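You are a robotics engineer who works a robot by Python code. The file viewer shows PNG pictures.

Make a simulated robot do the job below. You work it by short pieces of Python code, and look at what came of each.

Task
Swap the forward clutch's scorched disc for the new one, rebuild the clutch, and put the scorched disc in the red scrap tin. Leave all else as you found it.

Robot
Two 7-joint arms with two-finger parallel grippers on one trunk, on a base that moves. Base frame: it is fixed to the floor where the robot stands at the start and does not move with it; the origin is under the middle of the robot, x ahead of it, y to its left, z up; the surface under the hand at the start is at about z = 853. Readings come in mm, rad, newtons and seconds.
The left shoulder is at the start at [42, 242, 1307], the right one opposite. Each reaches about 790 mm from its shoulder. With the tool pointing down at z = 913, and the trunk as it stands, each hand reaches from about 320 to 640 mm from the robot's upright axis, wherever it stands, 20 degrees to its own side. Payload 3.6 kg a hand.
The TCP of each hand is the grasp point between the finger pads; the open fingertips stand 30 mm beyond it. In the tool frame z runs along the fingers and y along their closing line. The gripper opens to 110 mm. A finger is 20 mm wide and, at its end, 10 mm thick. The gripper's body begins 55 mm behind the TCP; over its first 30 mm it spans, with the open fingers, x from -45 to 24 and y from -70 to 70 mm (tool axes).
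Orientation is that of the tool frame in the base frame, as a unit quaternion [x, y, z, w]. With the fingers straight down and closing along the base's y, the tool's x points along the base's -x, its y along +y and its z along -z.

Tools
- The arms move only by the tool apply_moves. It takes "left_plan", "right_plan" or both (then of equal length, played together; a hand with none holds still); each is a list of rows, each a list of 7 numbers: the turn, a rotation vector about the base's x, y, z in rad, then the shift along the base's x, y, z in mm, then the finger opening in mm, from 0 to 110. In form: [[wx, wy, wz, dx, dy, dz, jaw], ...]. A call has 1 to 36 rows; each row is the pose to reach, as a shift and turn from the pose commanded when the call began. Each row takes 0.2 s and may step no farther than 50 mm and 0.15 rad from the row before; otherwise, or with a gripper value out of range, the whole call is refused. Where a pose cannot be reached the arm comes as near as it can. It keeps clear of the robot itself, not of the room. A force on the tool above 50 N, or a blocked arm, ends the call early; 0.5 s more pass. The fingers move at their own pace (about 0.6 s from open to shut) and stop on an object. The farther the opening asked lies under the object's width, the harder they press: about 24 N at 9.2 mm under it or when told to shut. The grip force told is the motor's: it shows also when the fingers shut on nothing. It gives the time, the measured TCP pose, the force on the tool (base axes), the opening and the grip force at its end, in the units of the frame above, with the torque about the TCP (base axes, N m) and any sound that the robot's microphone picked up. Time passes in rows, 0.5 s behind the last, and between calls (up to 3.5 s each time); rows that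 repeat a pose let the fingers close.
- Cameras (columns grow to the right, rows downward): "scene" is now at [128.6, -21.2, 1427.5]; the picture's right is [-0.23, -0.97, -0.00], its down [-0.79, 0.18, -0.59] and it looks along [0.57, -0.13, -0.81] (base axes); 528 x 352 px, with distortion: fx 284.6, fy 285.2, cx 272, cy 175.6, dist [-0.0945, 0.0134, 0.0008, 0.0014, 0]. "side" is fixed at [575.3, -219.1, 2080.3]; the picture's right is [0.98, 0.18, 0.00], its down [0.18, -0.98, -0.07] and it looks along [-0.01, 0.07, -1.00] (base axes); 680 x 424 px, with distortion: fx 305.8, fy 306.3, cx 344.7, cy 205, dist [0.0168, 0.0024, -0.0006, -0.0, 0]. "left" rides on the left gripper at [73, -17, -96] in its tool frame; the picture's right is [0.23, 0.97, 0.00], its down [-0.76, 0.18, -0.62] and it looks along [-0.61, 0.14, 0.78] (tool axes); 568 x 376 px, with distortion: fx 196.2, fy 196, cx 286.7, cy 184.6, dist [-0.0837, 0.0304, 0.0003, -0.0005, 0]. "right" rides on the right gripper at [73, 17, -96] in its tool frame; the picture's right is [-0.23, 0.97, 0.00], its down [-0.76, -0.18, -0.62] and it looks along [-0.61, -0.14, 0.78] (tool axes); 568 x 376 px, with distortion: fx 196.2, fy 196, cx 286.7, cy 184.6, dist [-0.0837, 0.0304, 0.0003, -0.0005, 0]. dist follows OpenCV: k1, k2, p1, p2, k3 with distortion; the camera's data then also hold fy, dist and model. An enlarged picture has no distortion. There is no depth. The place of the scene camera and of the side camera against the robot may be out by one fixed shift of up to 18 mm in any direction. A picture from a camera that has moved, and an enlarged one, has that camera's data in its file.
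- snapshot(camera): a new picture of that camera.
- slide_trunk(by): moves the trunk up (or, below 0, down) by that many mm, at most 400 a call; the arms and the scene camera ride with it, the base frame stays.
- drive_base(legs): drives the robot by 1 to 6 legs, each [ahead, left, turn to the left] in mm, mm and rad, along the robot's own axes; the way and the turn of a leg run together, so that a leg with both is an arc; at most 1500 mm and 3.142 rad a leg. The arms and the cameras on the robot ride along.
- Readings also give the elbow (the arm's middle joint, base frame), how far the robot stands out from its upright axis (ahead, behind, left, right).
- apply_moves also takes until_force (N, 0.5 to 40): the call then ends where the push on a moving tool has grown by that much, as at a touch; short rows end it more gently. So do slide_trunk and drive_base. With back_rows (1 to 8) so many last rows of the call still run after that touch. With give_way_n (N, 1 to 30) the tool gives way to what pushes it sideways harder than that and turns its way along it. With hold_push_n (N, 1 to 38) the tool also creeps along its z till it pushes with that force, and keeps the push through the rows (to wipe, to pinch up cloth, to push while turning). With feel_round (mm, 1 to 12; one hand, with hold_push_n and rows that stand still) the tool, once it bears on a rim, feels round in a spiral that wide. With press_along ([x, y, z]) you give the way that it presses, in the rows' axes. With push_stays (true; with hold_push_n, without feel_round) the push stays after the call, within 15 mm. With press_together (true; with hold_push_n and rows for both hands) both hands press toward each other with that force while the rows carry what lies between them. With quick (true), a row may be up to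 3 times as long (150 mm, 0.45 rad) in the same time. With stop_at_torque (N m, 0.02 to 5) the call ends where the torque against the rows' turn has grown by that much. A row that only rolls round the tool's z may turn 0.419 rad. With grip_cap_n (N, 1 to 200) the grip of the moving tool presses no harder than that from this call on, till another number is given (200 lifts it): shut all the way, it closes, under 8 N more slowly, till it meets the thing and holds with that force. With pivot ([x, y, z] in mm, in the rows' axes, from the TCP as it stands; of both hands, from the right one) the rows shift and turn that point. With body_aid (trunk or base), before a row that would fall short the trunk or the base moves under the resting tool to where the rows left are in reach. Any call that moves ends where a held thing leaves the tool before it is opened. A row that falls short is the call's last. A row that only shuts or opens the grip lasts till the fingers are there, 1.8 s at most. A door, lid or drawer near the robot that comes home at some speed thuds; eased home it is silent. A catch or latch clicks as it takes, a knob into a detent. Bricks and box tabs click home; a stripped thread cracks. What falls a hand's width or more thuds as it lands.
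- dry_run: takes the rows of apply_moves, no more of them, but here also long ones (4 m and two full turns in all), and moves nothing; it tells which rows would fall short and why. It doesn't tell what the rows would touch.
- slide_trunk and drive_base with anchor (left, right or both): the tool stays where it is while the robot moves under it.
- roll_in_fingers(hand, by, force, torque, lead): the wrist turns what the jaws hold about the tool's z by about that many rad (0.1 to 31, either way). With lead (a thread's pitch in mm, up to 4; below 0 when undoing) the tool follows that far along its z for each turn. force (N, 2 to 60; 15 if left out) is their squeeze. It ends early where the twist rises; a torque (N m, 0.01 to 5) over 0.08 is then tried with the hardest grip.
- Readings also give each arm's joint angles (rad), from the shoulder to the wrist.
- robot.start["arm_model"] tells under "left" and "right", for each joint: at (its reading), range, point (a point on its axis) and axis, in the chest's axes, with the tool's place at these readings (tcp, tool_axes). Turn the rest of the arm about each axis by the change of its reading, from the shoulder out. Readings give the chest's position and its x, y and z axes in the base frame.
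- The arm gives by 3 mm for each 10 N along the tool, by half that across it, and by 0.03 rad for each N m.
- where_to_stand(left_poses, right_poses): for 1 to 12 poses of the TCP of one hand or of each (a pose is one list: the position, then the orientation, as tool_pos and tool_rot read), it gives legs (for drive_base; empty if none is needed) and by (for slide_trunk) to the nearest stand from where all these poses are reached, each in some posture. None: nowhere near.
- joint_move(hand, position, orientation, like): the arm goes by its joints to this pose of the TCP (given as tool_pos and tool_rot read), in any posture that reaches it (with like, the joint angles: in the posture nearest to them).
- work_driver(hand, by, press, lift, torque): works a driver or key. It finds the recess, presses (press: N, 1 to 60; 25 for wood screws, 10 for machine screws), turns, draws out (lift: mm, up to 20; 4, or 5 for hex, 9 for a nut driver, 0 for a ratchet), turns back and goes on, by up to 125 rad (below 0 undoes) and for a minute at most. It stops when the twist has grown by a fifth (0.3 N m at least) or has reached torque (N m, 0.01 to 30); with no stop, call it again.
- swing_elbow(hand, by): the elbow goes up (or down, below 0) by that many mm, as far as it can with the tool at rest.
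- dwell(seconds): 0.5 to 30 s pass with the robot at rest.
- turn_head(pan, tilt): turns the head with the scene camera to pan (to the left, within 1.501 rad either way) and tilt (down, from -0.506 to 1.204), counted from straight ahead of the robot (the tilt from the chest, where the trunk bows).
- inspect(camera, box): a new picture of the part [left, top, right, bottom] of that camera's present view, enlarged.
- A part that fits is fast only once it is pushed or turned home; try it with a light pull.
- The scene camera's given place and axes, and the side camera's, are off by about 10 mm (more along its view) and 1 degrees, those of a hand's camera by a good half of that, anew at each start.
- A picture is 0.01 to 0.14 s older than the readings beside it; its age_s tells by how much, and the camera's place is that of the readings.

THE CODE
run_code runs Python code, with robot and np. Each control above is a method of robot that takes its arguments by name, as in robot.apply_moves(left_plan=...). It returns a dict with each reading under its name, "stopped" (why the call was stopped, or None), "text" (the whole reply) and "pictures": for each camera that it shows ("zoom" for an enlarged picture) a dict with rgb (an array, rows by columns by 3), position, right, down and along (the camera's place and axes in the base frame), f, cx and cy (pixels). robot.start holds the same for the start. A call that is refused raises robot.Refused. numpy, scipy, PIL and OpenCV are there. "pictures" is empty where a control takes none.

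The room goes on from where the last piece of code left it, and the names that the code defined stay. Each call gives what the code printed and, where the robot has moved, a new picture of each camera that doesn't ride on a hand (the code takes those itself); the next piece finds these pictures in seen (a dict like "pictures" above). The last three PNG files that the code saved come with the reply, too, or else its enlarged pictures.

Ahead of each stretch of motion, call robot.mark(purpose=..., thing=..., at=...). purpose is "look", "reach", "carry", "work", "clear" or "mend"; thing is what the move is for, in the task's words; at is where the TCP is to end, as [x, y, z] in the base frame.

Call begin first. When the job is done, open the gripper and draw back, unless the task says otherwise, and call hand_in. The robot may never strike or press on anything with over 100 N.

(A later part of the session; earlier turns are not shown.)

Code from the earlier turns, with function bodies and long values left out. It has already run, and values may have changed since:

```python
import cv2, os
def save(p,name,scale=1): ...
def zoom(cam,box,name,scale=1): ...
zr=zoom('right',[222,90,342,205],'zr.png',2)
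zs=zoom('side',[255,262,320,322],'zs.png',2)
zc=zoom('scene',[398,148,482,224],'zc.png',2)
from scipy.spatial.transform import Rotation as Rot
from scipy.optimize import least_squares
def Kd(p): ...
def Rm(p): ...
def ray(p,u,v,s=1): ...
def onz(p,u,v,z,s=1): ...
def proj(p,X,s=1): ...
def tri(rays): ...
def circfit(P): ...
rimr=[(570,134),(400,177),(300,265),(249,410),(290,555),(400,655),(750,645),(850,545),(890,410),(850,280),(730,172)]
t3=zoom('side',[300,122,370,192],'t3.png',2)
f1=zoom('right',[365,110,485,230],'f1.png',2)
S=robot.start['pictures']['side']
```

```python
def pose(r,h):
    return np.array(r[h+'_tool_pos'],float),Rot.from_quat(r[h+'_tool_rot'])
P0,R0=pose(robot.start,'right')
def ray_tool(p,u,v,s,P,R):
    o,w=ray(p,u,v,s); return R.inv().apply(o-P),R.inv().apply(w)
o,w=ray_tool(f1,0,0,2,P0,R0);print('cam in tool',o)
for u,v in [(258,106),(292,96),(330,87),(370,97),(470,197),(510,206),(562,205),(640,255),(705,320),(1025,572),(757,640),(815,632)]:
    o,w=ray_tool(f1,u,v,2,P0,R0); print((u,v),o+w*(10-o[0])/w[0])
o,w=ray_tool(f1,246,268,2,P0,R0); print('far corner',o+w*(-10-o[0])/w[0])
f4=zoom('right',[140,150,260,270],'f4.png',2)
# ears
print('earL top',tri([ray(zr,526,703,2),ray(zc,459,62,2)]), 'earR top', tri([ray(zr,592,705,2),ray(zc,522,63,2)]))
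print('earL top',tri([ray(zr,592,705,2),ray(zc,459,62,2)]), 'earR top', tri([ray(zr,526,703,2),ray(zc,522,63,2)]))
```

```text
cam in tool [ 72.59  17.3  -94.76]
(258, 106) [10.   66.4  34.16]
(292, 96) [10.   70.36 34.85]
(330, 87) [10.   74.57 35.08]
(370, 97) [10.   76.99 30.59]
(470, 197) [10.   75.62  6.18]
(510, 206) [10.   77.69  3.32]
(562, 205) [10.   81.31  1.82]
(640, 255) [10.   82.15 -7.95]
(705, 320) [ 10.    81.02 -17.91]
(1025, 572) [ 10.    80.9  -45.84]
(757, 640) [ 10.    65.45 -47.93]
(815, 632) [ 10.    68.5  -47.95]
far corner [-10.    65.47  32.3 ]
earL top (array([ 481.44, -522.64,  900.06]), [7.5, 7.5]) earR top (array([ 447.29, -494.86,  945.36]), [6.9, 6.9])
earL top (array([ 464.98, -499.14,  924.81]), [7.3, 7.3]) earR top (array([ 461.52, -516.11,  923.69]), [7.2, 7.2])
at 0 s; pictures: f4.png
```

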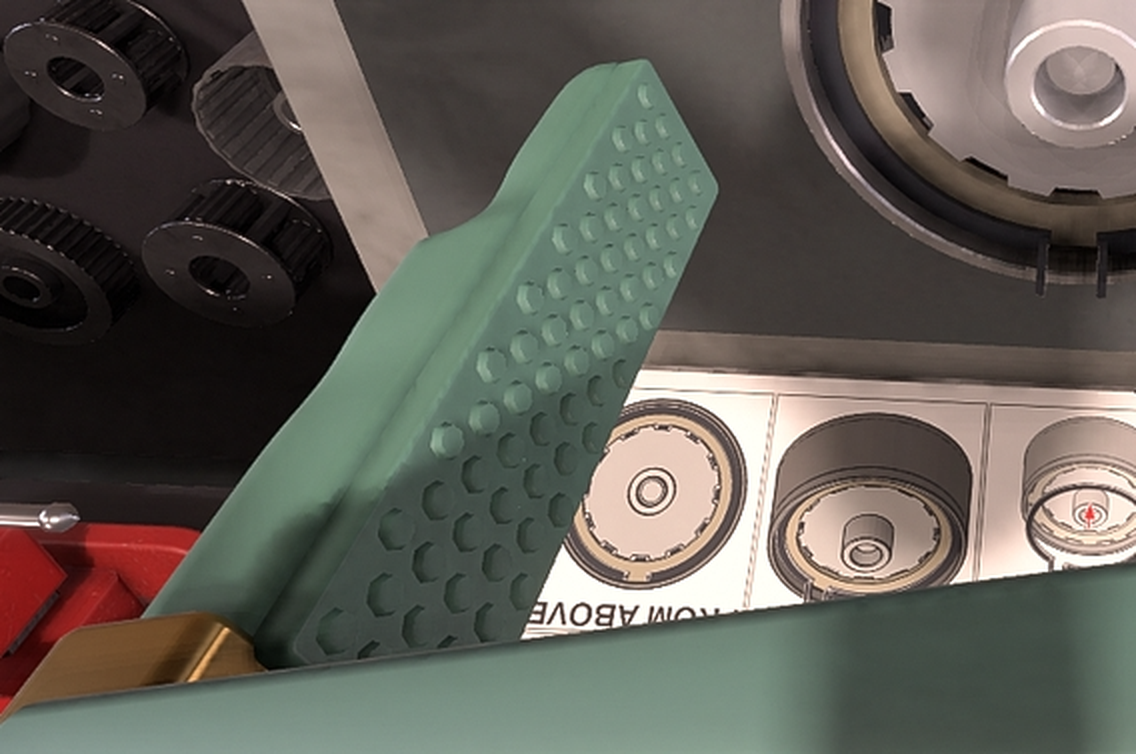

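```python
for u,v in [(648,60),(615,62),(575,75),(495,200),(425,239),(345,345),(145,615),(295,660)]:
    o,w=ray_tool(f4,u,v,2,P0,R0); print((u,v),o+w*(10-o[0])/w[0])
o,w=ray_tool(f4,719,188,2,P0,R0); print('far corner',o+w*(-10-o[0])/w[0])
for f in (f1,f4): print({a:b for a,b in f.items() if a!='rgb'})
pr=robot.snapshot(camera='right')['pictures']['right']
for u,v in [(754,249),(752,296),(420,319),(445,360)]:
    o,w=ray_tool(pr,u,v,2,P0,R0); print((u,v),o+w*(30-o[2])/w[2])
pl=robot.snapshot(camera='left')['pictures']['left']
PL,RL=pose(robot.start,'left')
for u,v in [(413,231),(414,277),(727,302),(706,340)]:
    o,w=ray_tool(pl,u,v,2,PL,RL); print((u,v),o+w*(30-o[2])/w[2])
```

```text
(648, 60) [ 10.   -58.02  35.31]
(615, 62) [ 10.   -63.17  36.75]
(575, 75) [ 10.   -68.37  35.47]
(495, 200) [ 10.   -67.75   8.85]
(425, 239) [ 10.   -73.88   3.69]
(345, 345) [ 10.   -74.41 -12.49]
(145, 615) [ 10.   -75.   -42.26]
(295, 660) [ 10.   -57.73 -48.41]
far corner [-10.   -56.96  33.56]
{'position': array([ 255.7, -448.5, 1172.7]), 'right': array([ 0.23,  0.97, -0.  ]), 'down': array([ 0.76, -0.18,  0.62]), 'along': array([ 0.61, -0.14, -0.78]), 'f': 579.0, 'cx': -144.3, 'cy': 234.3, 'age_s': 0.035}
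{'position': array([ 255.7, -448.5, 1172.7]), 'right': array([ 0.23,  0.97, -0.  ]), 'down': array([ 0.76, -0.18,  0.62]), 'along': array([ 0.61, -0.14, -0.78]), 'f': 587.0, 'cx': 554.1, 'cy': 108.1, 'age_s': 0.035}
(754, 249) [12.34 64.68 30.  ]
(752, 296) [-5.63 64.7  30.  ]
(420, 319) [ 12.36 -55.84  30.  ]
(445, 360) [ -7.63 -54.75  30.  ]
(413, 231) [ 19.97 -60.17  30.  ]
(414, 277) [  3.37 -59.99  30.  ]
(727, 302) [19.05 50.82 30.  ]
(706, 340) [ 1.74 50.41 30.  ]
at 0 s; pictures: none, as the robot has not moved
```

```python
NOM={}
def nominal(h):
    s=1 if h=='right' else -1
    p=robot.start['pictures'][h]; P,R=pose(robot.start,h)
    return np.array([73.,17*s,-96.]), Rm(p)@R.as_matrix()
for h in ('left','right'): NOM[h]=nominal(h)
print(NOM['right'][1],NOM['left'][1])
CAL={'left':np.zeros(6),'right':np.zeros(6)}
def corr(p,h='right',c=None):
    """picture with its camera corrected by a mount error (camera axes)"""
    c=CAL[h] if c is None else c
    R=Rm(p); q=dict(p)
    q['position']=np.array(p['position'])+R.T@c[:3]
    R2=Rot.from_rotvec(c[3:]).as_matrix().T@R
    q['right'],q['down'],q['along']=R2
    return q
def intool(p,h='right'):
    q=dict(p); q['position']=NOM[h][0]; q['right'],q['down'],q['along']=NOM[h][1]; return q
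def linedist(o,w,a,d):
    n=np.cross(w,d); return np.dot(o-a,n)/np.linalg.norm(n)
FP=[(f1,(258,106),(9.5,55,29.5)),(f1,(246,268),(-10,55,30)),(f4,(648,60),(9.5,-55,29.5)),(f4,(719,188),(-10,-55,30))]
FL=[(f1,(757,640),(9.5,55,0)),(f1,(552,703),(-10,55,0)),(f4,(295,655),(9.5,-55,0)),(f4,(520,638),(-10,-55,0))]
def fres(c):
    r=[]
    for p,uv,X in FP:
        o,w=ray(corr(intool(p),'right',c),*uv,2); d=np.array(X)-o; r+=list((d-w*(d@w))/0.4)
    for p,uv,X in FL:
        o,w=ray(corr(intool(p),'right',c),*uv,2); r.append(linedist(o,w,np.array(X),np.array([0,0,1.]))/0.4)
    return np.array(r)
s=least_squares(lambda c:np.r_[fres(c),c[:3]/7,c[3:]/0.01],np.zeros(6),x_scale=[1,1,1,.01,.01,.01])
print(s.x[:3],np.degrees(s.x[3:]),s.fun)
CAL['right']=s.x
q=corr(zr)
for z in (905,910,915,920): print(z,circfit([onz(q,u,v,z,2) for u,v in rimr]))
print('bottom front',onz(q,572,47,855,2))
for z in (925,930,935): print(z,'ear tops',onz(q,526,703,z,2),onz(q,592,705,z,2),'boss',onz(q,568,484,z,2))
```

```text
[[-0.23  0.97  0.  ]
 [-0.76 -0.18 -0.62]
 [-0.61 -0.14  0.78]] [[ 0.23  0.97 -0.  ]
 [-0.76  0.18 -0.62]
 [-0.61  0.14  0.78]]
[-2.81 -0.27 14.27] [-0.34 -0.17 -0.31] [ 0.23 -0.18  0.18 -0.45 -0.44 -0.13  0.59 -0.31  0.11 -0.47  0.41 -0.06 -0.19 -0.03  0.87 -1.15 -0.4  -0.04  2.04 -0.59 -0.3  -0.53]
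905 (array([ 413.92, -497.45]), np.float64(75.29013918278407), np.float64(1.2903641658317753))
910 (array([ 410.98, -496.58]), np.float64(73.82166544581158), np.float64(1.2651966484229007))
915 (array([ 408.05, -495.72]), np.float64(72.35319170883902), np.float64(1.2400291310122071))
920 (array([ 405.11, -494.86]), np.float64(70.8847179718664), np.float64(1.214861613603432))
bottom front [ 336.89 -478.83  855.  ]
925 ear tops [ 469.99 -521.74  925.  ] [ 474.33 -505.46  925.  ] boss [ 408.37 -495.49  925.  ]
930 ear tops [ 465.62 -520.29  930.  ] [ 469.87 -504.36  930.  ] boss [ 405.31 -494.6   930.  ]
935 ear tops [ 461.25 -518.84  935.  ] [ 465.41 -503.25  935.  ] boss [ 402.24 -493.7   935.  ]
at 0 s; pictures: none, as the robot has not moved
```

```python
from scipy.spatial.transform import Slerp
RDOWN=Rot.from_quat([0,1,0,0])
def Rz(d): return Rot.from_euler('z',d,degrees=True)
def down(yaw): return Rz(yaw)*RDOWN
CMD={h:[pose(robot.start,h)[0],RDOWN,110.] for h in ('left','right')}
LAST=robot.start
def path(h,wps,v=40,w=0.12,n=None,rnd=25,ease=True,jaw_by=1.0):
    """wps: list of (pos,rot,jaw); None keeps. Gives absolute poses per row with rounded corners."""
    P=[CMD[h][0]];R=[CMD[h][1]];J=[CMD[h][2]]
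    for p,r,j in wps:
        P.append(P[-1] if p is None else np.array(p,float));R.append(R[-1] if r is None else r);J.append(J[-1] if j is None else j)
    P=np.array(P)
    L=np.array([max(np.linalg.norm(P[i+1]-P[i])/v,(R[i+1]*R[i].inv()).magnitude()/w,1e-3) for i in range(len(P)-1)])
    T=np.r_[0,np.cumsum(L)]
    if n is None: n=max(1,int(np.ceil(T[-1]+(1.2 if ease and T[-1]>0.6 else 0))))
    wt=np.ones(n)
    if ease and n>=3: wt[0]=0.5;wt[-1]=0.35
    t=np.cumsum(wt)/wt.sum()*T[-1]; t[-1]=T[-1]
    sl=Slerp(T,Rot.concatenate(R))
    def at(x): return np.array([np.interp(x,T,P[:,k]) for k in range(3)])
    out=[]
    for x in t:
        x=min(x,T[-1]); hw=min(rnd/v,x,T[-1]-x)
        p=np.mean([at(y) for y in np.linspace(x-hw,x+hw,9)],axis=0)
        out.append((p,sl(x),float(np.interp(x,T,J))))
    return out
def rows(h,poses):
    P,R,_=CMD[h]
    return [[*map(float,(r*R.inv()).as_rotvec()),*map(float,p-P),float(np.clip(j,0,110))] for p,r,j in poses]
def show(r,hs):
    for h in hs:
        P,R=pose(r,h); e=np.degrees((R*CMD[h][1].inv()).as_rotvec())
        print(h,'t',r['t'],'pos',P,'cmd',CMD[h][0],'rot err',e,'F',r[h+'_ft_force'],'M',r[h+'_moment'],'gap',r[h+'_finger_gap'],r[h+'_finger_force'])
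    extra=[l for l in r['text'].split('\n') if not any(l.startswith(k) for k in ('t:','left_','right_','trunk travel','robot x','stands out','chest','head pan'))]
    print('stopped:',r['stopped'],extra)
def run(left=None,right=None,**kw):
    global LAST
    pl={h:list(p) for h,p in (('left',left),('right',right)) if p}
    n=max(len(p) for p in pl.values())
    for p in pl.values(): p+= [p[-1]]*(n-len(p))
    r=robot.apply_moves(**{h+'_plan':rows(h,p) for h,p in pl.items()},**kw); LAST=r
    for h,p in pl.items():
        if r['stopped']: CMD[h]=[*pose(r,h),p[-1][2]]
        else: CMD[h]=[p[-1][0].copy(),p[-1][1],p[-1][2]]
    show(r,pl.keys()); return r
def dry(left=None,right=None):
    pl={h:list(p) for h,p in (('left',left),('right',right)) if p}
    print(robot.dry_run(**{h+'_plan':rows(h,p) for h,p in pl.items()})['text'])
def snap(h,name=None,s=2):
    p=robot.snapshot(camera=h)['pictures'][h]
    if name: save(p,name,s)
    return p
YE=-15.5
tgt=[462.4,-510.8,985]
pl=path('right',[(tgt,down(YE),36)])
dry(right=pl)
robot.mark(purpose='reach',thing="snap ring's ears",at=tgt)
r=run(right=pl); r1=r
print(r['text'], r['pictures'].keys())
p1=snap('right','p1.png')
print(p1['position'])
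```

```text
every row is in reach
right t 1.7 pos [ 461.  -510.7  983.9] cmd [ 462.4 -510.8  985. ] rot err [ 0.03  0.23 -0.01] F [0.2, -0.5, 0.1] M [0.0, 0.01, -0.02] gap 35.8 0.1
stopped: None ["right joints allow a turn about the tool's z of: [2.094, -3.84]"]
t: 1.7
left_tool_pos: [286.2, 0.4, 1060.7]
left_tool_rot: [0.0, 1.0, 0.0, 0.0]
left_ft_force: [-0.7, 0.6, -0.2]
left_moment: [-0.04, -0.01, -0.02]
left_finger_gap: 109.9
left_finger_force: 0.0
left_joint angles: [1.749, 0.173, -1.868, 2.107, 1.972, -1.515, 2.365]
left_elbow: [354.7, 267.7, 1335.4]
right_tool_pos: [461.0, -510.7, 983.9]
right_tool_rot: [0.135, 0.991, 0.0, -0.002]
right_ft_force: [0.2, -0.5, 0.1]
right_moment: [0.0, 0.01, -0.02]
right_finger_gap: 35.8
right_finger_force: 0.1
right_joint angles: [0.724, 1.0, -0.572, 1.283, 1.742, -1.962, 0.956]
right_elbow: [174.8, -494.4, 1179.2]
right joints allow a turn about the tool's z of: [2.094, -3.84]
trunk travel left (down, up): [-422.0, 341.0]
robot x, y, heading: [0.5, 0.9, -0.002]
stands out: [521.0, 274.0, 338.0, 578.0]
chest position: [22.2, 0.4, 1308.7]
chest axes: [[0.9981, 0.0, -0.0609], [0.0, 1.0, 0.0002], [0.0609, -0.0002, 0.9981]]
head pan, tilt: [-0.229, 0.944] dict_keys([])
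[ 397.8 -474.4 1080. ]
at 2 s; pictures: scene, side, p1.png
```

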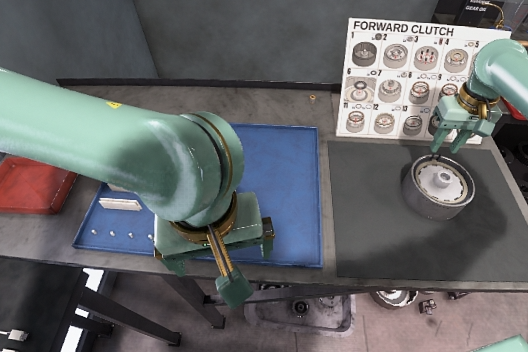

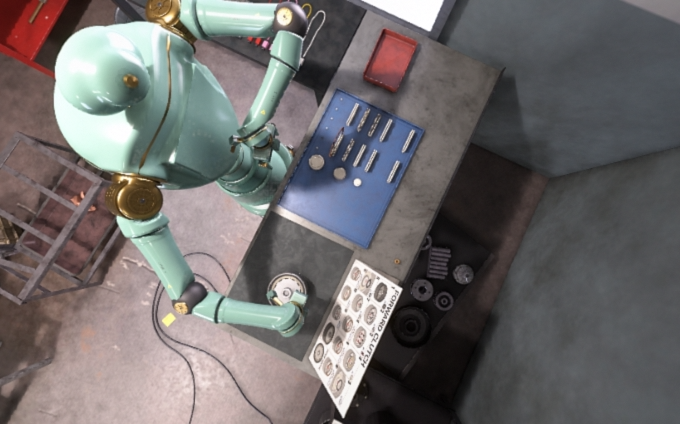

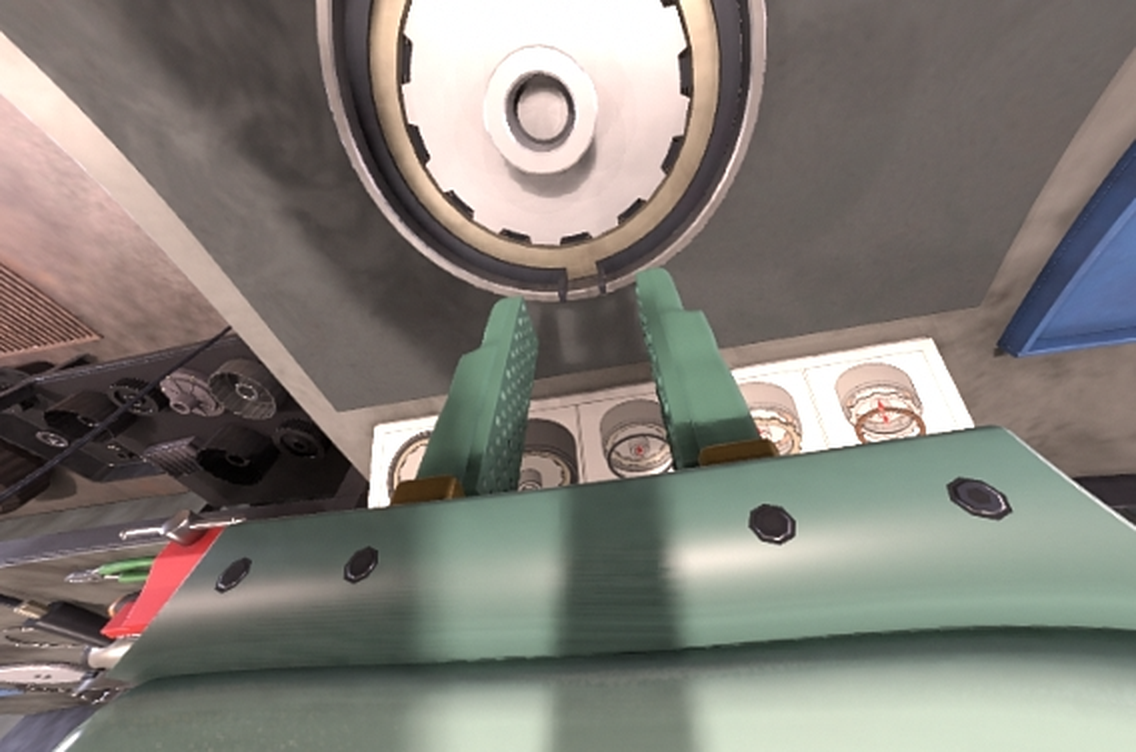

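```python
a1=zoom('right',[150,0,390,160],'a1.png',2)
a2=zoom('right',[235,112,360,195],'a2.png',2)
a3=zoom('scene',[405,125,465,180],'a3.png',2)
print(a1['position'],a2['position'],a1['f'],a2['f'])
P1,R1=pose(r1,'right')
print('cam in tool',R1.inv().apply(p1['position']-P1))
```

```text
[ 397.8 -474.4 1080. ] [ 397.8 -474.4 1080. ] 430.2 870.6
cam in tool [ 70.99  18.02 -95.83]
at 2 s; pictures: a1.png, a2.png, a3.png
```

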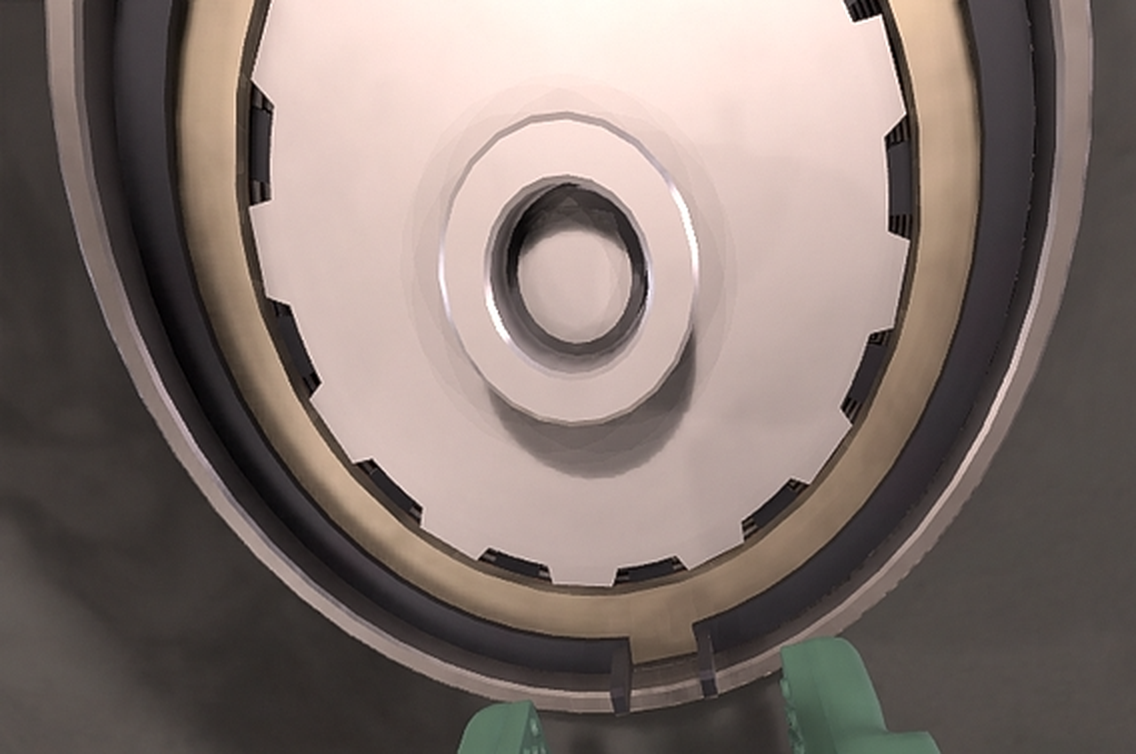

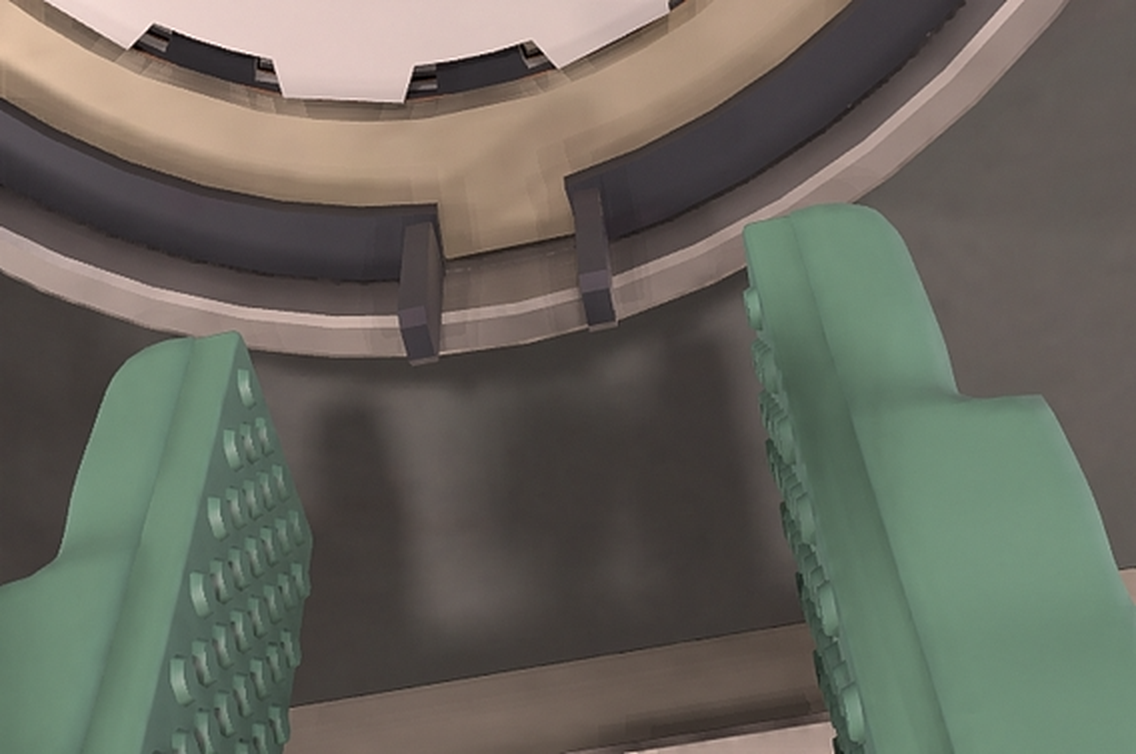

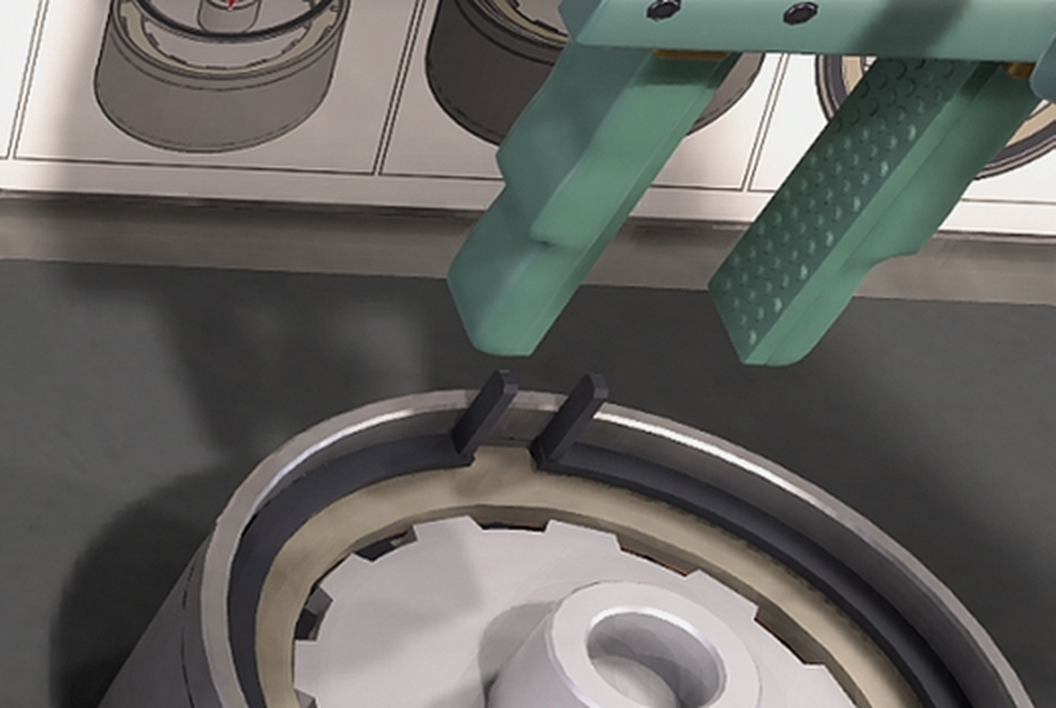

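```python
from scipy.ndimage import map_coordinates, gaussian_filter1d
def tcp_from(p,h='right'):
    R=Rot.from_matrix(Rm(p).T@NOM[h][1]); return np.array(p['position'])-R.apply(NOM[h][0]),R
print(tcp_from(zr)[0],tcp_from(p1)[0],np.degrees((tcp_from(p1)[1]*down(YE).inv()).as_rotvec()))
def ortho(p,c,z,half=85,res=0.2,yaw=0):
    n=int(2*half/res); g=(np.arange(n)-n/2+.5)*res
    V,U=np.meshgrid(-g,-g)   # picture: up = +u (ahead), left = +v
    a=np.radians(yaw); X=np.c_[c[0]+U.ravel()*np.cos(a)-V.ravel()*np.sin(a),c[1]+U.ravel()*np.sin(a)+V.ravel()*np.cos(a),np.full(n*n,z)]
    K,d=Kd(p); cc=(X-p['position'])@Rm(p).T; x=cc[:,0]/cc[:,2];y=cc[:,1]/cc[:,2]; r2=x*x+y*y
    k=1+d[0]*r2+d[1]*r2*r2
    u=K[0,0]*(x*k+2*d[2]*x*y+d[3]*(r2+2*x*x))+K[0,2]; v=K[1,1]*(y*k+d[2]*(r2+2*y*y)+2*d[3]*x*y)+K[1,2]
    u[cc[:,2]<=0]=-9
    return cv2.remap(p['rgb'],u.reshape(n,n).astype('f4'),v.reshape(n,n).astype('f4'),cv2.INTER_CUBIC)
def edgepts(p,c,z,r,dr=2,pol=1,angs=np.arange(0,360,5),h='right',chan=None,minc=3):
    q=corr(p,h) if h else p
    g=p['rgb'].astype(float); g=g.mean(2) if chan is None else g@np.array(chan,float)
    rs=np.arange(r-dr,r+dr,0.05); out=[]
    for a in np.radians(angs):
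        X=np.c_[c[0]+rs*np.cos(a),c[1]+rs*np.sin(a),np.full(len(rs),z)]; uv=proj(q,X)
        if uv.min()<2 or uv[:,0].max()>g.shape[1]-3 or uv[:,1].max()>g.shape[0]-3: continue
        d=pol*gaussian_filter1d(map_coordinates(g,[uv[:,1],uv[:,0]],order=1),4,order=1,mode='nearest')*20
        i=int(np.argmax(d))
        if 3<i<len(rs)-4 and d[i]>minc: out.append(uv[i])
    return np.array(out)
def rays(p,uv):
    K,d=Kd(p); x=cv2.undistortPointsIter(np.array(uv,float).reshape(-1,1,2),K,d,None,None,(3,50,1e-9))[:,0]
    w=np.c_[x,np.ones(len(x))]@Rm(p); return np.array(p['position'],float),w/np.linalg.norm(w,axis=1)[:,None]
def onzs(p,uv,z):
    o,w=rays(p,uv); return o+w*((z-o[2])/w[:,2])[:,None]
def un(uv,s=2): return (np.array(uv,float)+.5)/s-.5
FP+= [(a2,(745,226),(9.5,17.9,29.5)),(a2,(238,333),(9.5,-17.9,29.5)),(a2,(310,540),(-10,-17.9,30))]
PT={'earL':[(zr,(526,703)),(a2,(418,338))],'earR':[(zr,(592,705)),(a2,(599,303))],
    'endL':[(zr,(537,637)),(a2,(437,206))],'endR':[(zr,(586,639)),(a2,(565,177))],
    'gA1':[(zr,(540,593)),(a2,(413,66))],'gA2':[(zr,(587,595)),(a2,(533,41))]}
rim1=[(47,10),(55,150),(85,275),(140,395),(230,530),(340,632),(440,687),(570,714),(760,680),(900,585),(1000,445),(1060,290),(1090,130),(1094,20)]
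bossr=[(568,412),(488,485),(568,550),(649,483),(510,432),(628,432),(512,531),(625,531)]
boss1=[(566,113),(439,270),(570,425),(698,265),(478,160),(655,152),(482,380),(662,375)]
CIR={'rim':[(zr,un(rimr)),(a1,un(rim1))],'boss':[(zr,un(bossr)),(a1,un(boss1))]}
def res(x):
    c=x[:6]; r=[fres(c),c[:3]/8,c[3:]/0.012]
    for k,(n,obs) in enumerate(CIR.items()):
        cx,cy,z,R=x[6+4*k:10+4*k]
        for p,uv in obs:
            X=onzs(corr(p,'right',c),uv,z); r.append((np.linalg.norm(X[:,:2]-[cx,cy],axis=1)-R)/0.5)
    for n,obs in PT.items():
        rs=[ray(corr(p,'right',c),*uv,2) for p,uv in obs]
        r.append([linedist(rs[0][0],rs[0][1],rs[1][0],rs[1][1])/0.6])
    r.append((x[6:8]-x[10:12])/0.7)
    return np.concatenate(r)
s=least_squares(res,np.r_[CAL['right'],407,-495,916,72,407,-495,927,18],x_scale='jac',loss='soft_l1')
print(s.x[:3],np.degrees(s.x[3:6]),s.x[6:]);print(s.fun)
CAL['right']=s.x[:6]
for n,obs in PT.items(): print(n,tri([ray(corr(p),*uv,2) for p,uv in obs]))
```

```text
[ 328.51 -465.5  1076.55] [ 463.26 -510.35  983.79] [ 0.04  0.17 -0.11]
[-1.83 -0.93 14.61] [-0.56 -0.55 -0.08] [ 410.2  -497.08  912.7    73.46  409.72 -496.69  923.21   18.15]
[ 0.82 -0.05  0.42  0.   -0.06  0.02  0.08 -0.89 -0.5  -0.98  0.19 -0.53  0.28 -2.03  0.24  0.07  1.13  0.35 -0.58  1.98  0.17  0.21  0.11  0.79 -1.27 -0.23
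 -0.12  1.83 -0.81 -0.8  -0.11  0.7  -1.17 -2.42 -1.69  0.48  1.53 -3.29 -3.43 -0.07  1.19  1.65 -0.65  0.38  0.69 -0.71 -0.39  0.51  1.25  0.32  0.24  0.49
 -0.86 -1.15  0.08  1.08  0.07 -0.49  0.2   0.02 -0.17  1.33  0.5   0.1  -0.06  0.33 -0.14 -0.43 -1.04  0.7   0.3  -1.94 -0.18  0.17  0.05 -0.05 -0.63  0.28
  0.69 -0.57]
earL (array([ 467.85, -522.19,  927.86]), [0.1, 0.1])
earR (array([ 472.91, -506.39,  927.11]), [0.1, 0.1])
endL (array([ 467.11, -520.42,  903.16]), [0.0, 0.0])
endR (array([ 470.42, -507.72,  903.52]), [0.0, 0.0])
gA1 (array([ 454.17, -515.98,  901.47]), [0.2, 0.2])
gA2 (array([ 457.66, -504.47,  901.36]), [0.1, 0.1])
at 2 s; pictures: none, as the robot has not moved
```

```python
C=np.array([410,-497.])
def draw(im,c0,circs,res=0.2,yaw=0):
    im=im.copy(); n=im.shape[0]; a=np.radians(yaw)
    for c,r,col in circs:
        d=np.array(c)-c0; u=d[0]*np.cos(a)+d[1]*np.sin(a); v=-d[0]*np.sin(a)+d[1]*np.cos(a)
        cv2.circle(im,(int((n/2-.5-v/res)*16),int((n/2-.5-u/res)*16)),int(r/res*16),col,1,cv2.LINE_AA,4)
    return im
save(np.hstack([draw(ortho(corr(p),C,913),C,[(C,73,(0,255,0))]) for p in (zr,a1)]),'o1.png')
save(np.hstack([draw(ortho(corr(p),C,902),C,[(C,52.5,(0,255,0))]) for p in (zr,a1)]),'o2.png')
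```

```text
at 2 s; pictures: o1.png, o2.png
```

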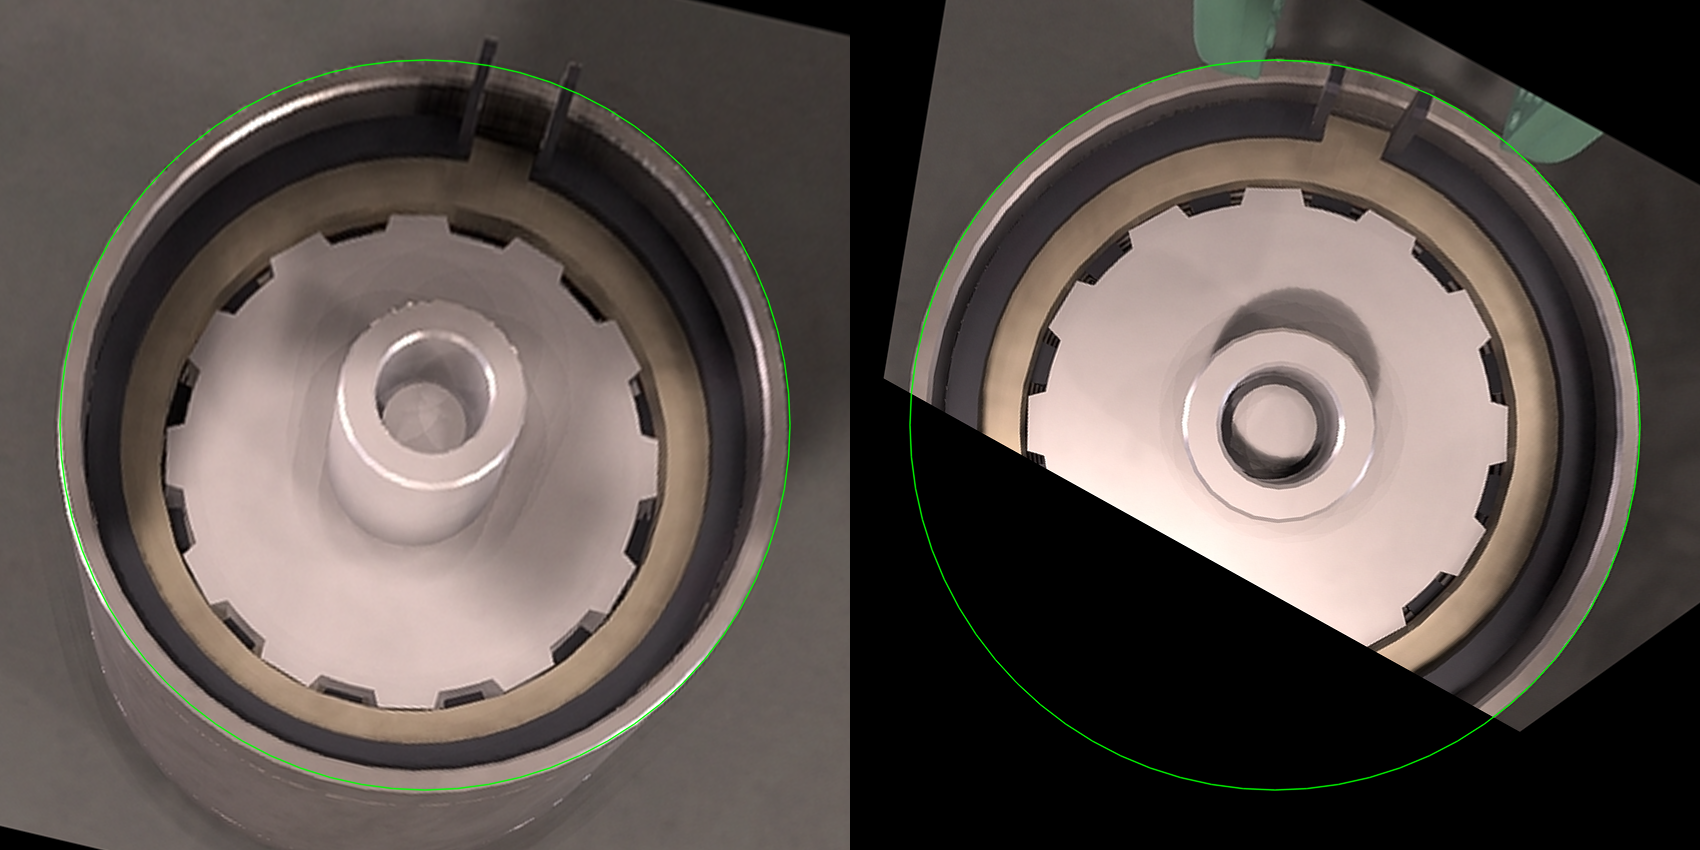

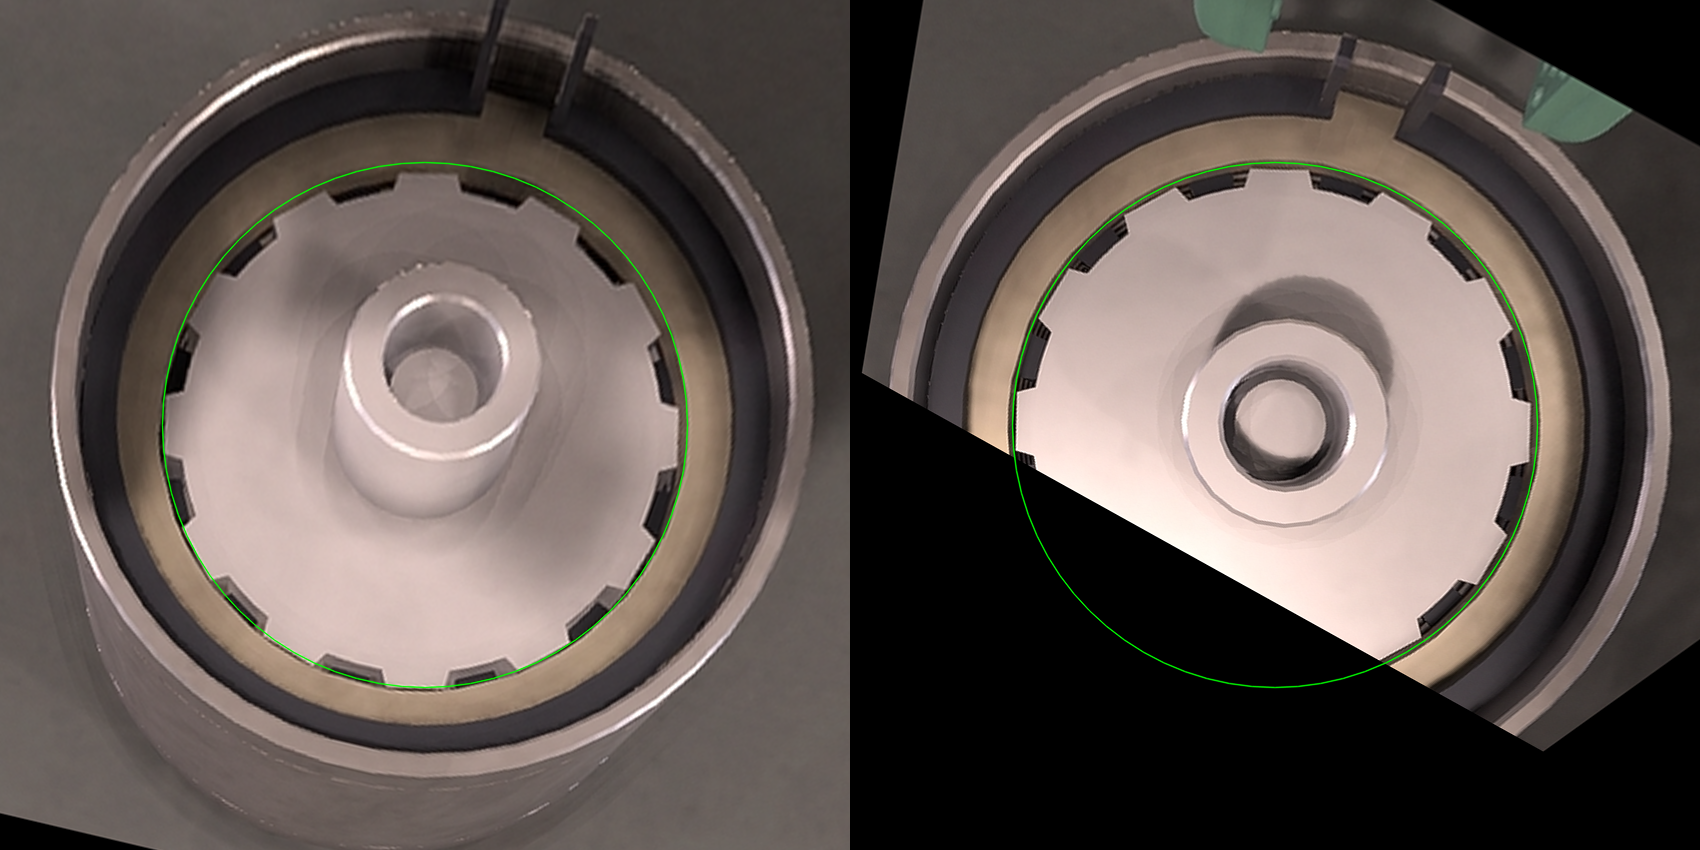

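```python
C=np.array([409.7,-496.8])
def sync(h,name=None,rot=False):
    p=snap(h,name); P,R=tcp_from(p,h)
    print(h,'true',P,'minus cmd',P-CMD[h][0],'rot err',np.degrees((R*CMD[h][1].inv()).as_rotvec()))
    CMD[h][0]=P
    if rot: CMD[h][1]=R
    return p
def look(h,name=None):
    p=snap(h,name); P,R=tcp_from(p,h)
    print(h,'true',P,'minus cmd',P-CMD[h][0],'rot err',np.degrees((R*CMD[h][1].inv()).as_rotvec()))
    return p
def pol(r,a,z,c=None):
    c=C if c is None else c
    return np.array([c[0]+r*np.cos(np.radians(a)),c[1]+r*np.sin(np.radians(a)),z])
sync('right')
YE=-16.1
tgt=pol(62,YE,946)
robot.mark(purpose='reach',thing="snap ring's ears",at=list(tgt))
r=run(right=path('right',[(tgt,down(YE),28)],v=18))
look('right')
b1=zoom('right',[225,70,365,175],'b1.png',2)
b2=zoom('scene',[405,130,465,180],'b2.png',2)
```

```text
right true [ 463.26 -510.35  983.79] minus cmd [ 0.86  0.45 -1.21] rot err [ 0.04  0.17 -0.11]
right t 3.0 pos [ 469.6 -514.   949.6] cmd [ 469.27 -513.99  946.  ] rot err [-0.11  0.02  0.  ] F [-2.5, 0.3, 4.9] M [0.03, 0.04, 0.03] gap 28.9 0.1
stopped: None ["right joints allow a turn about the tool's z of: [2.094, -3.84]"]
right true [ 468.59 -515.16  948.27] minus cmd [-0.68 -1.16  2.27] rot err [ 0.08  0.07 -0.02]
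at 3 s; pictures: scene, side, b1.png, b2.png
```

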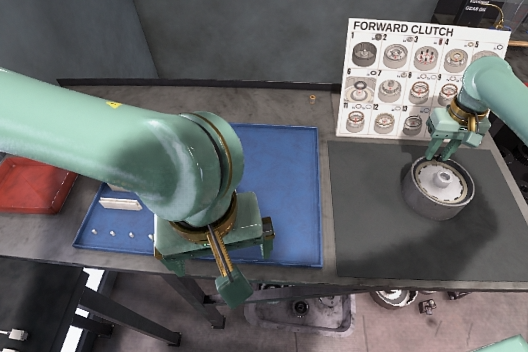

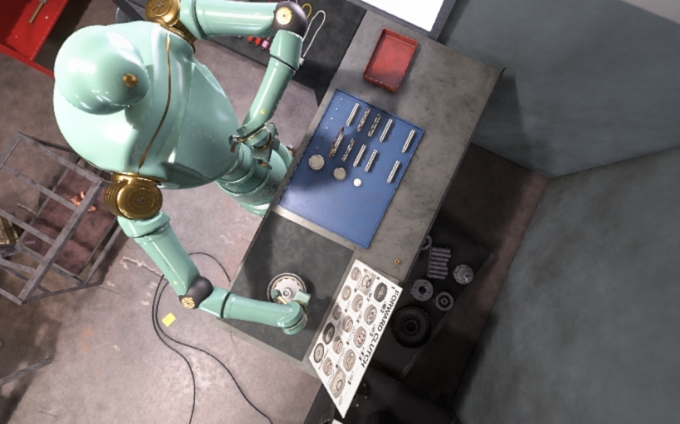

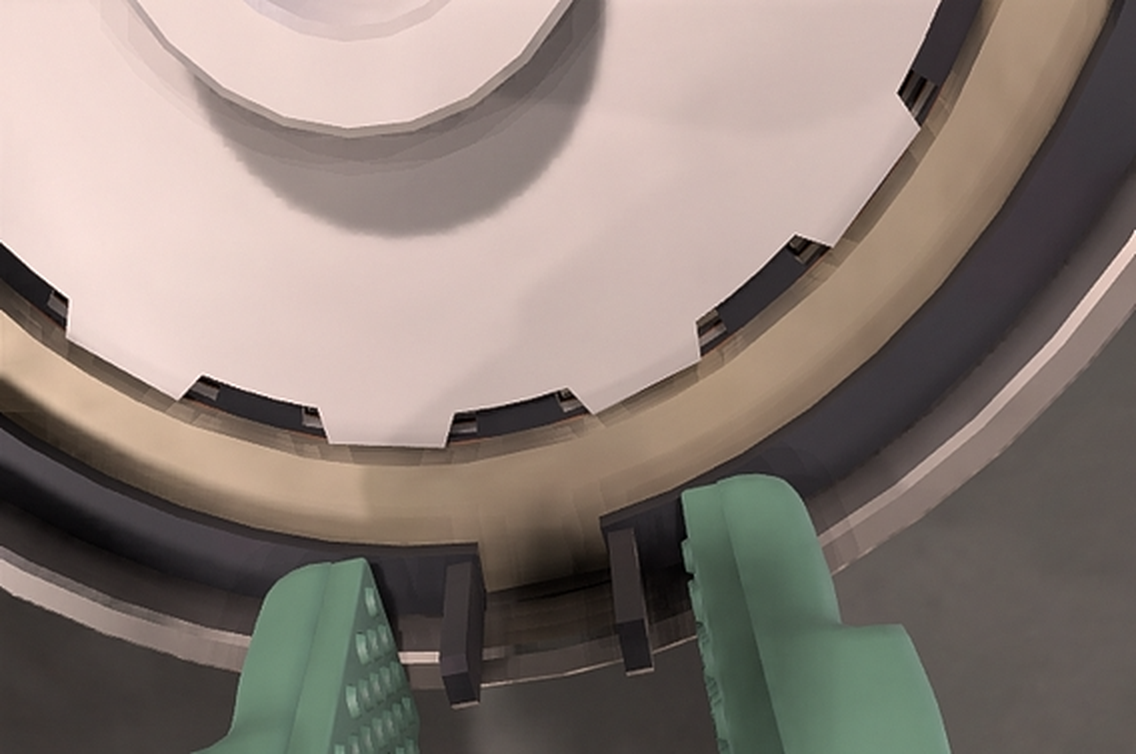

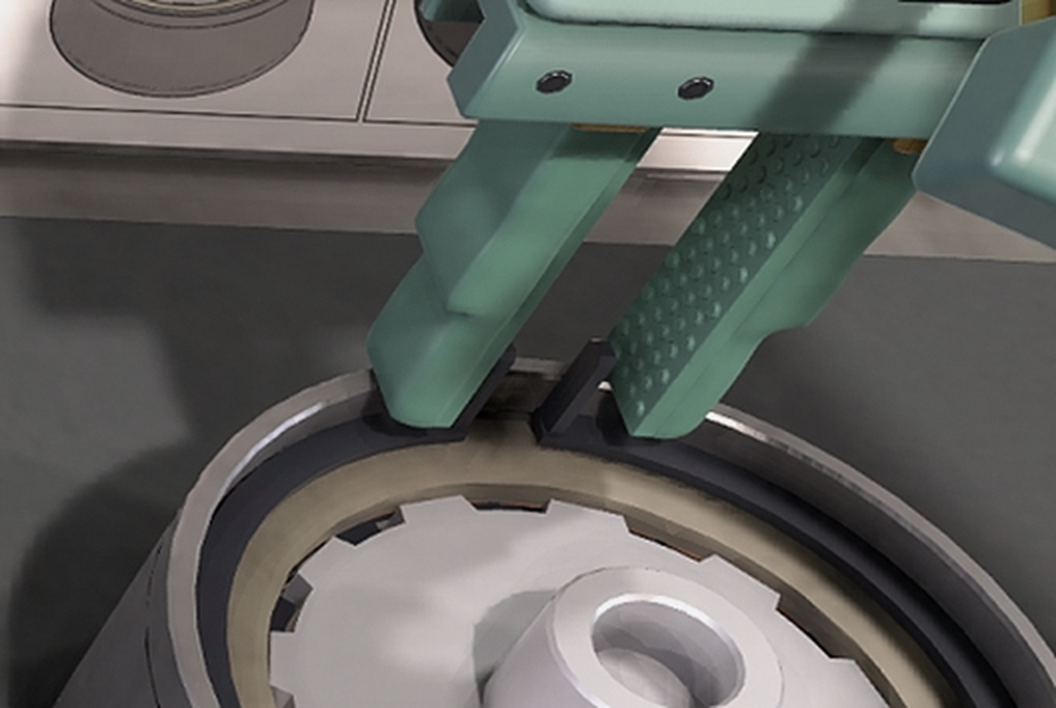

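```python
b3=zoom('right',[130,0,430,175],'b3.png',2)
PT['earL'].append((b1,(461,688)));PT['earR'].append((b1,(635,645)))
PT['endL'].append((b1,(476,544)));PT['endR'].append((b1,(601,517)))
PT['gA1'].append((b1,(454,412)));PT['gA2'].append((b1,(567,388)))
for n,obs in PT.items(): print(n,tri([ray(corr(p),*uv,2) for p,uv in obs]),tri([ray(corr(p),*uv,2) for p,uv in obs[1:]]))
for uv,X in [((684,491),(9.5,14.4,29.5)),((363,559),(9.5,-14.4,29.5))]:
    o,w=ray(corr(intool(b1)),*uv,2); print(o+w*(X[0]-o[0])/w[0])
save(np.hstack([draw(ortho(corr(p),C,913),C,[(C,73,(0,255,0))]) for p in (a1,b3)]),'o1.png')
save(np.hstack([draw(ortho(corr(p),C,902),C,[(C,52.5,(0,255,0))]) for p in (a1,b3)]),'o2.png')
for i in range(3): look('right')
```

```text
earL (array([ 467.01, -522.12,  928.87]), [0.2, 0.5, 0.6]) (array([ 467.64, -522.62,  927.64]), [0.5, 0.5])
earR (array([ 471.67, -506.38,  928.19]), [0.4, 0.7, 1.0]) (array([ 479.42, -509.48,  913.49]), [0.5, 0.5])
endL (array([ 465.9 , -520.33,  904.71]), [0.3, 0.7, 0.9]) (array([ 468.52, -522.21,  898.28]), [0.7, 0.7])
endR (array([ 469.6 , -507.77,  904.42]), [0.2, 0.5, 0.7]) (array([ 475.08, -510.14,  891.65]), [0.4, 0.4])
gA1 (array([ 453.17, -515.81,  902.81]), [0.0, 0.7, 0.7]) (array([ 456.68, -518.36,  891.61]), [0.6, 0.6])
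gA2 (array([ 456.62, -504.55,  902.65]), [0.4, 0.6, 0.9]) (array([ 465.28, -508.71,  876.94]), [0.6, 0.6])
[ 9.5  15.29 29.32]
[  9.5  -15.02  29.37]
right true [ 468.59 -515.16  948.27] minus cmd [-0.68 -1.16  2.27] rot err [ 0.08  0.07 -0.02]
right true [ 468.59 -515.16  948.27] minus cmd [-0.68 -1.16  2.27] rot err [ 0.08  0.07 -0.02]
right true [ 468.59 -515.16  948.27] minus cmd [-0.68 -1.16  2.27] rot err [ 0.08  0.07 -0.02]
at 3 s; pictures: b3.png, o1.png, o2.png
```

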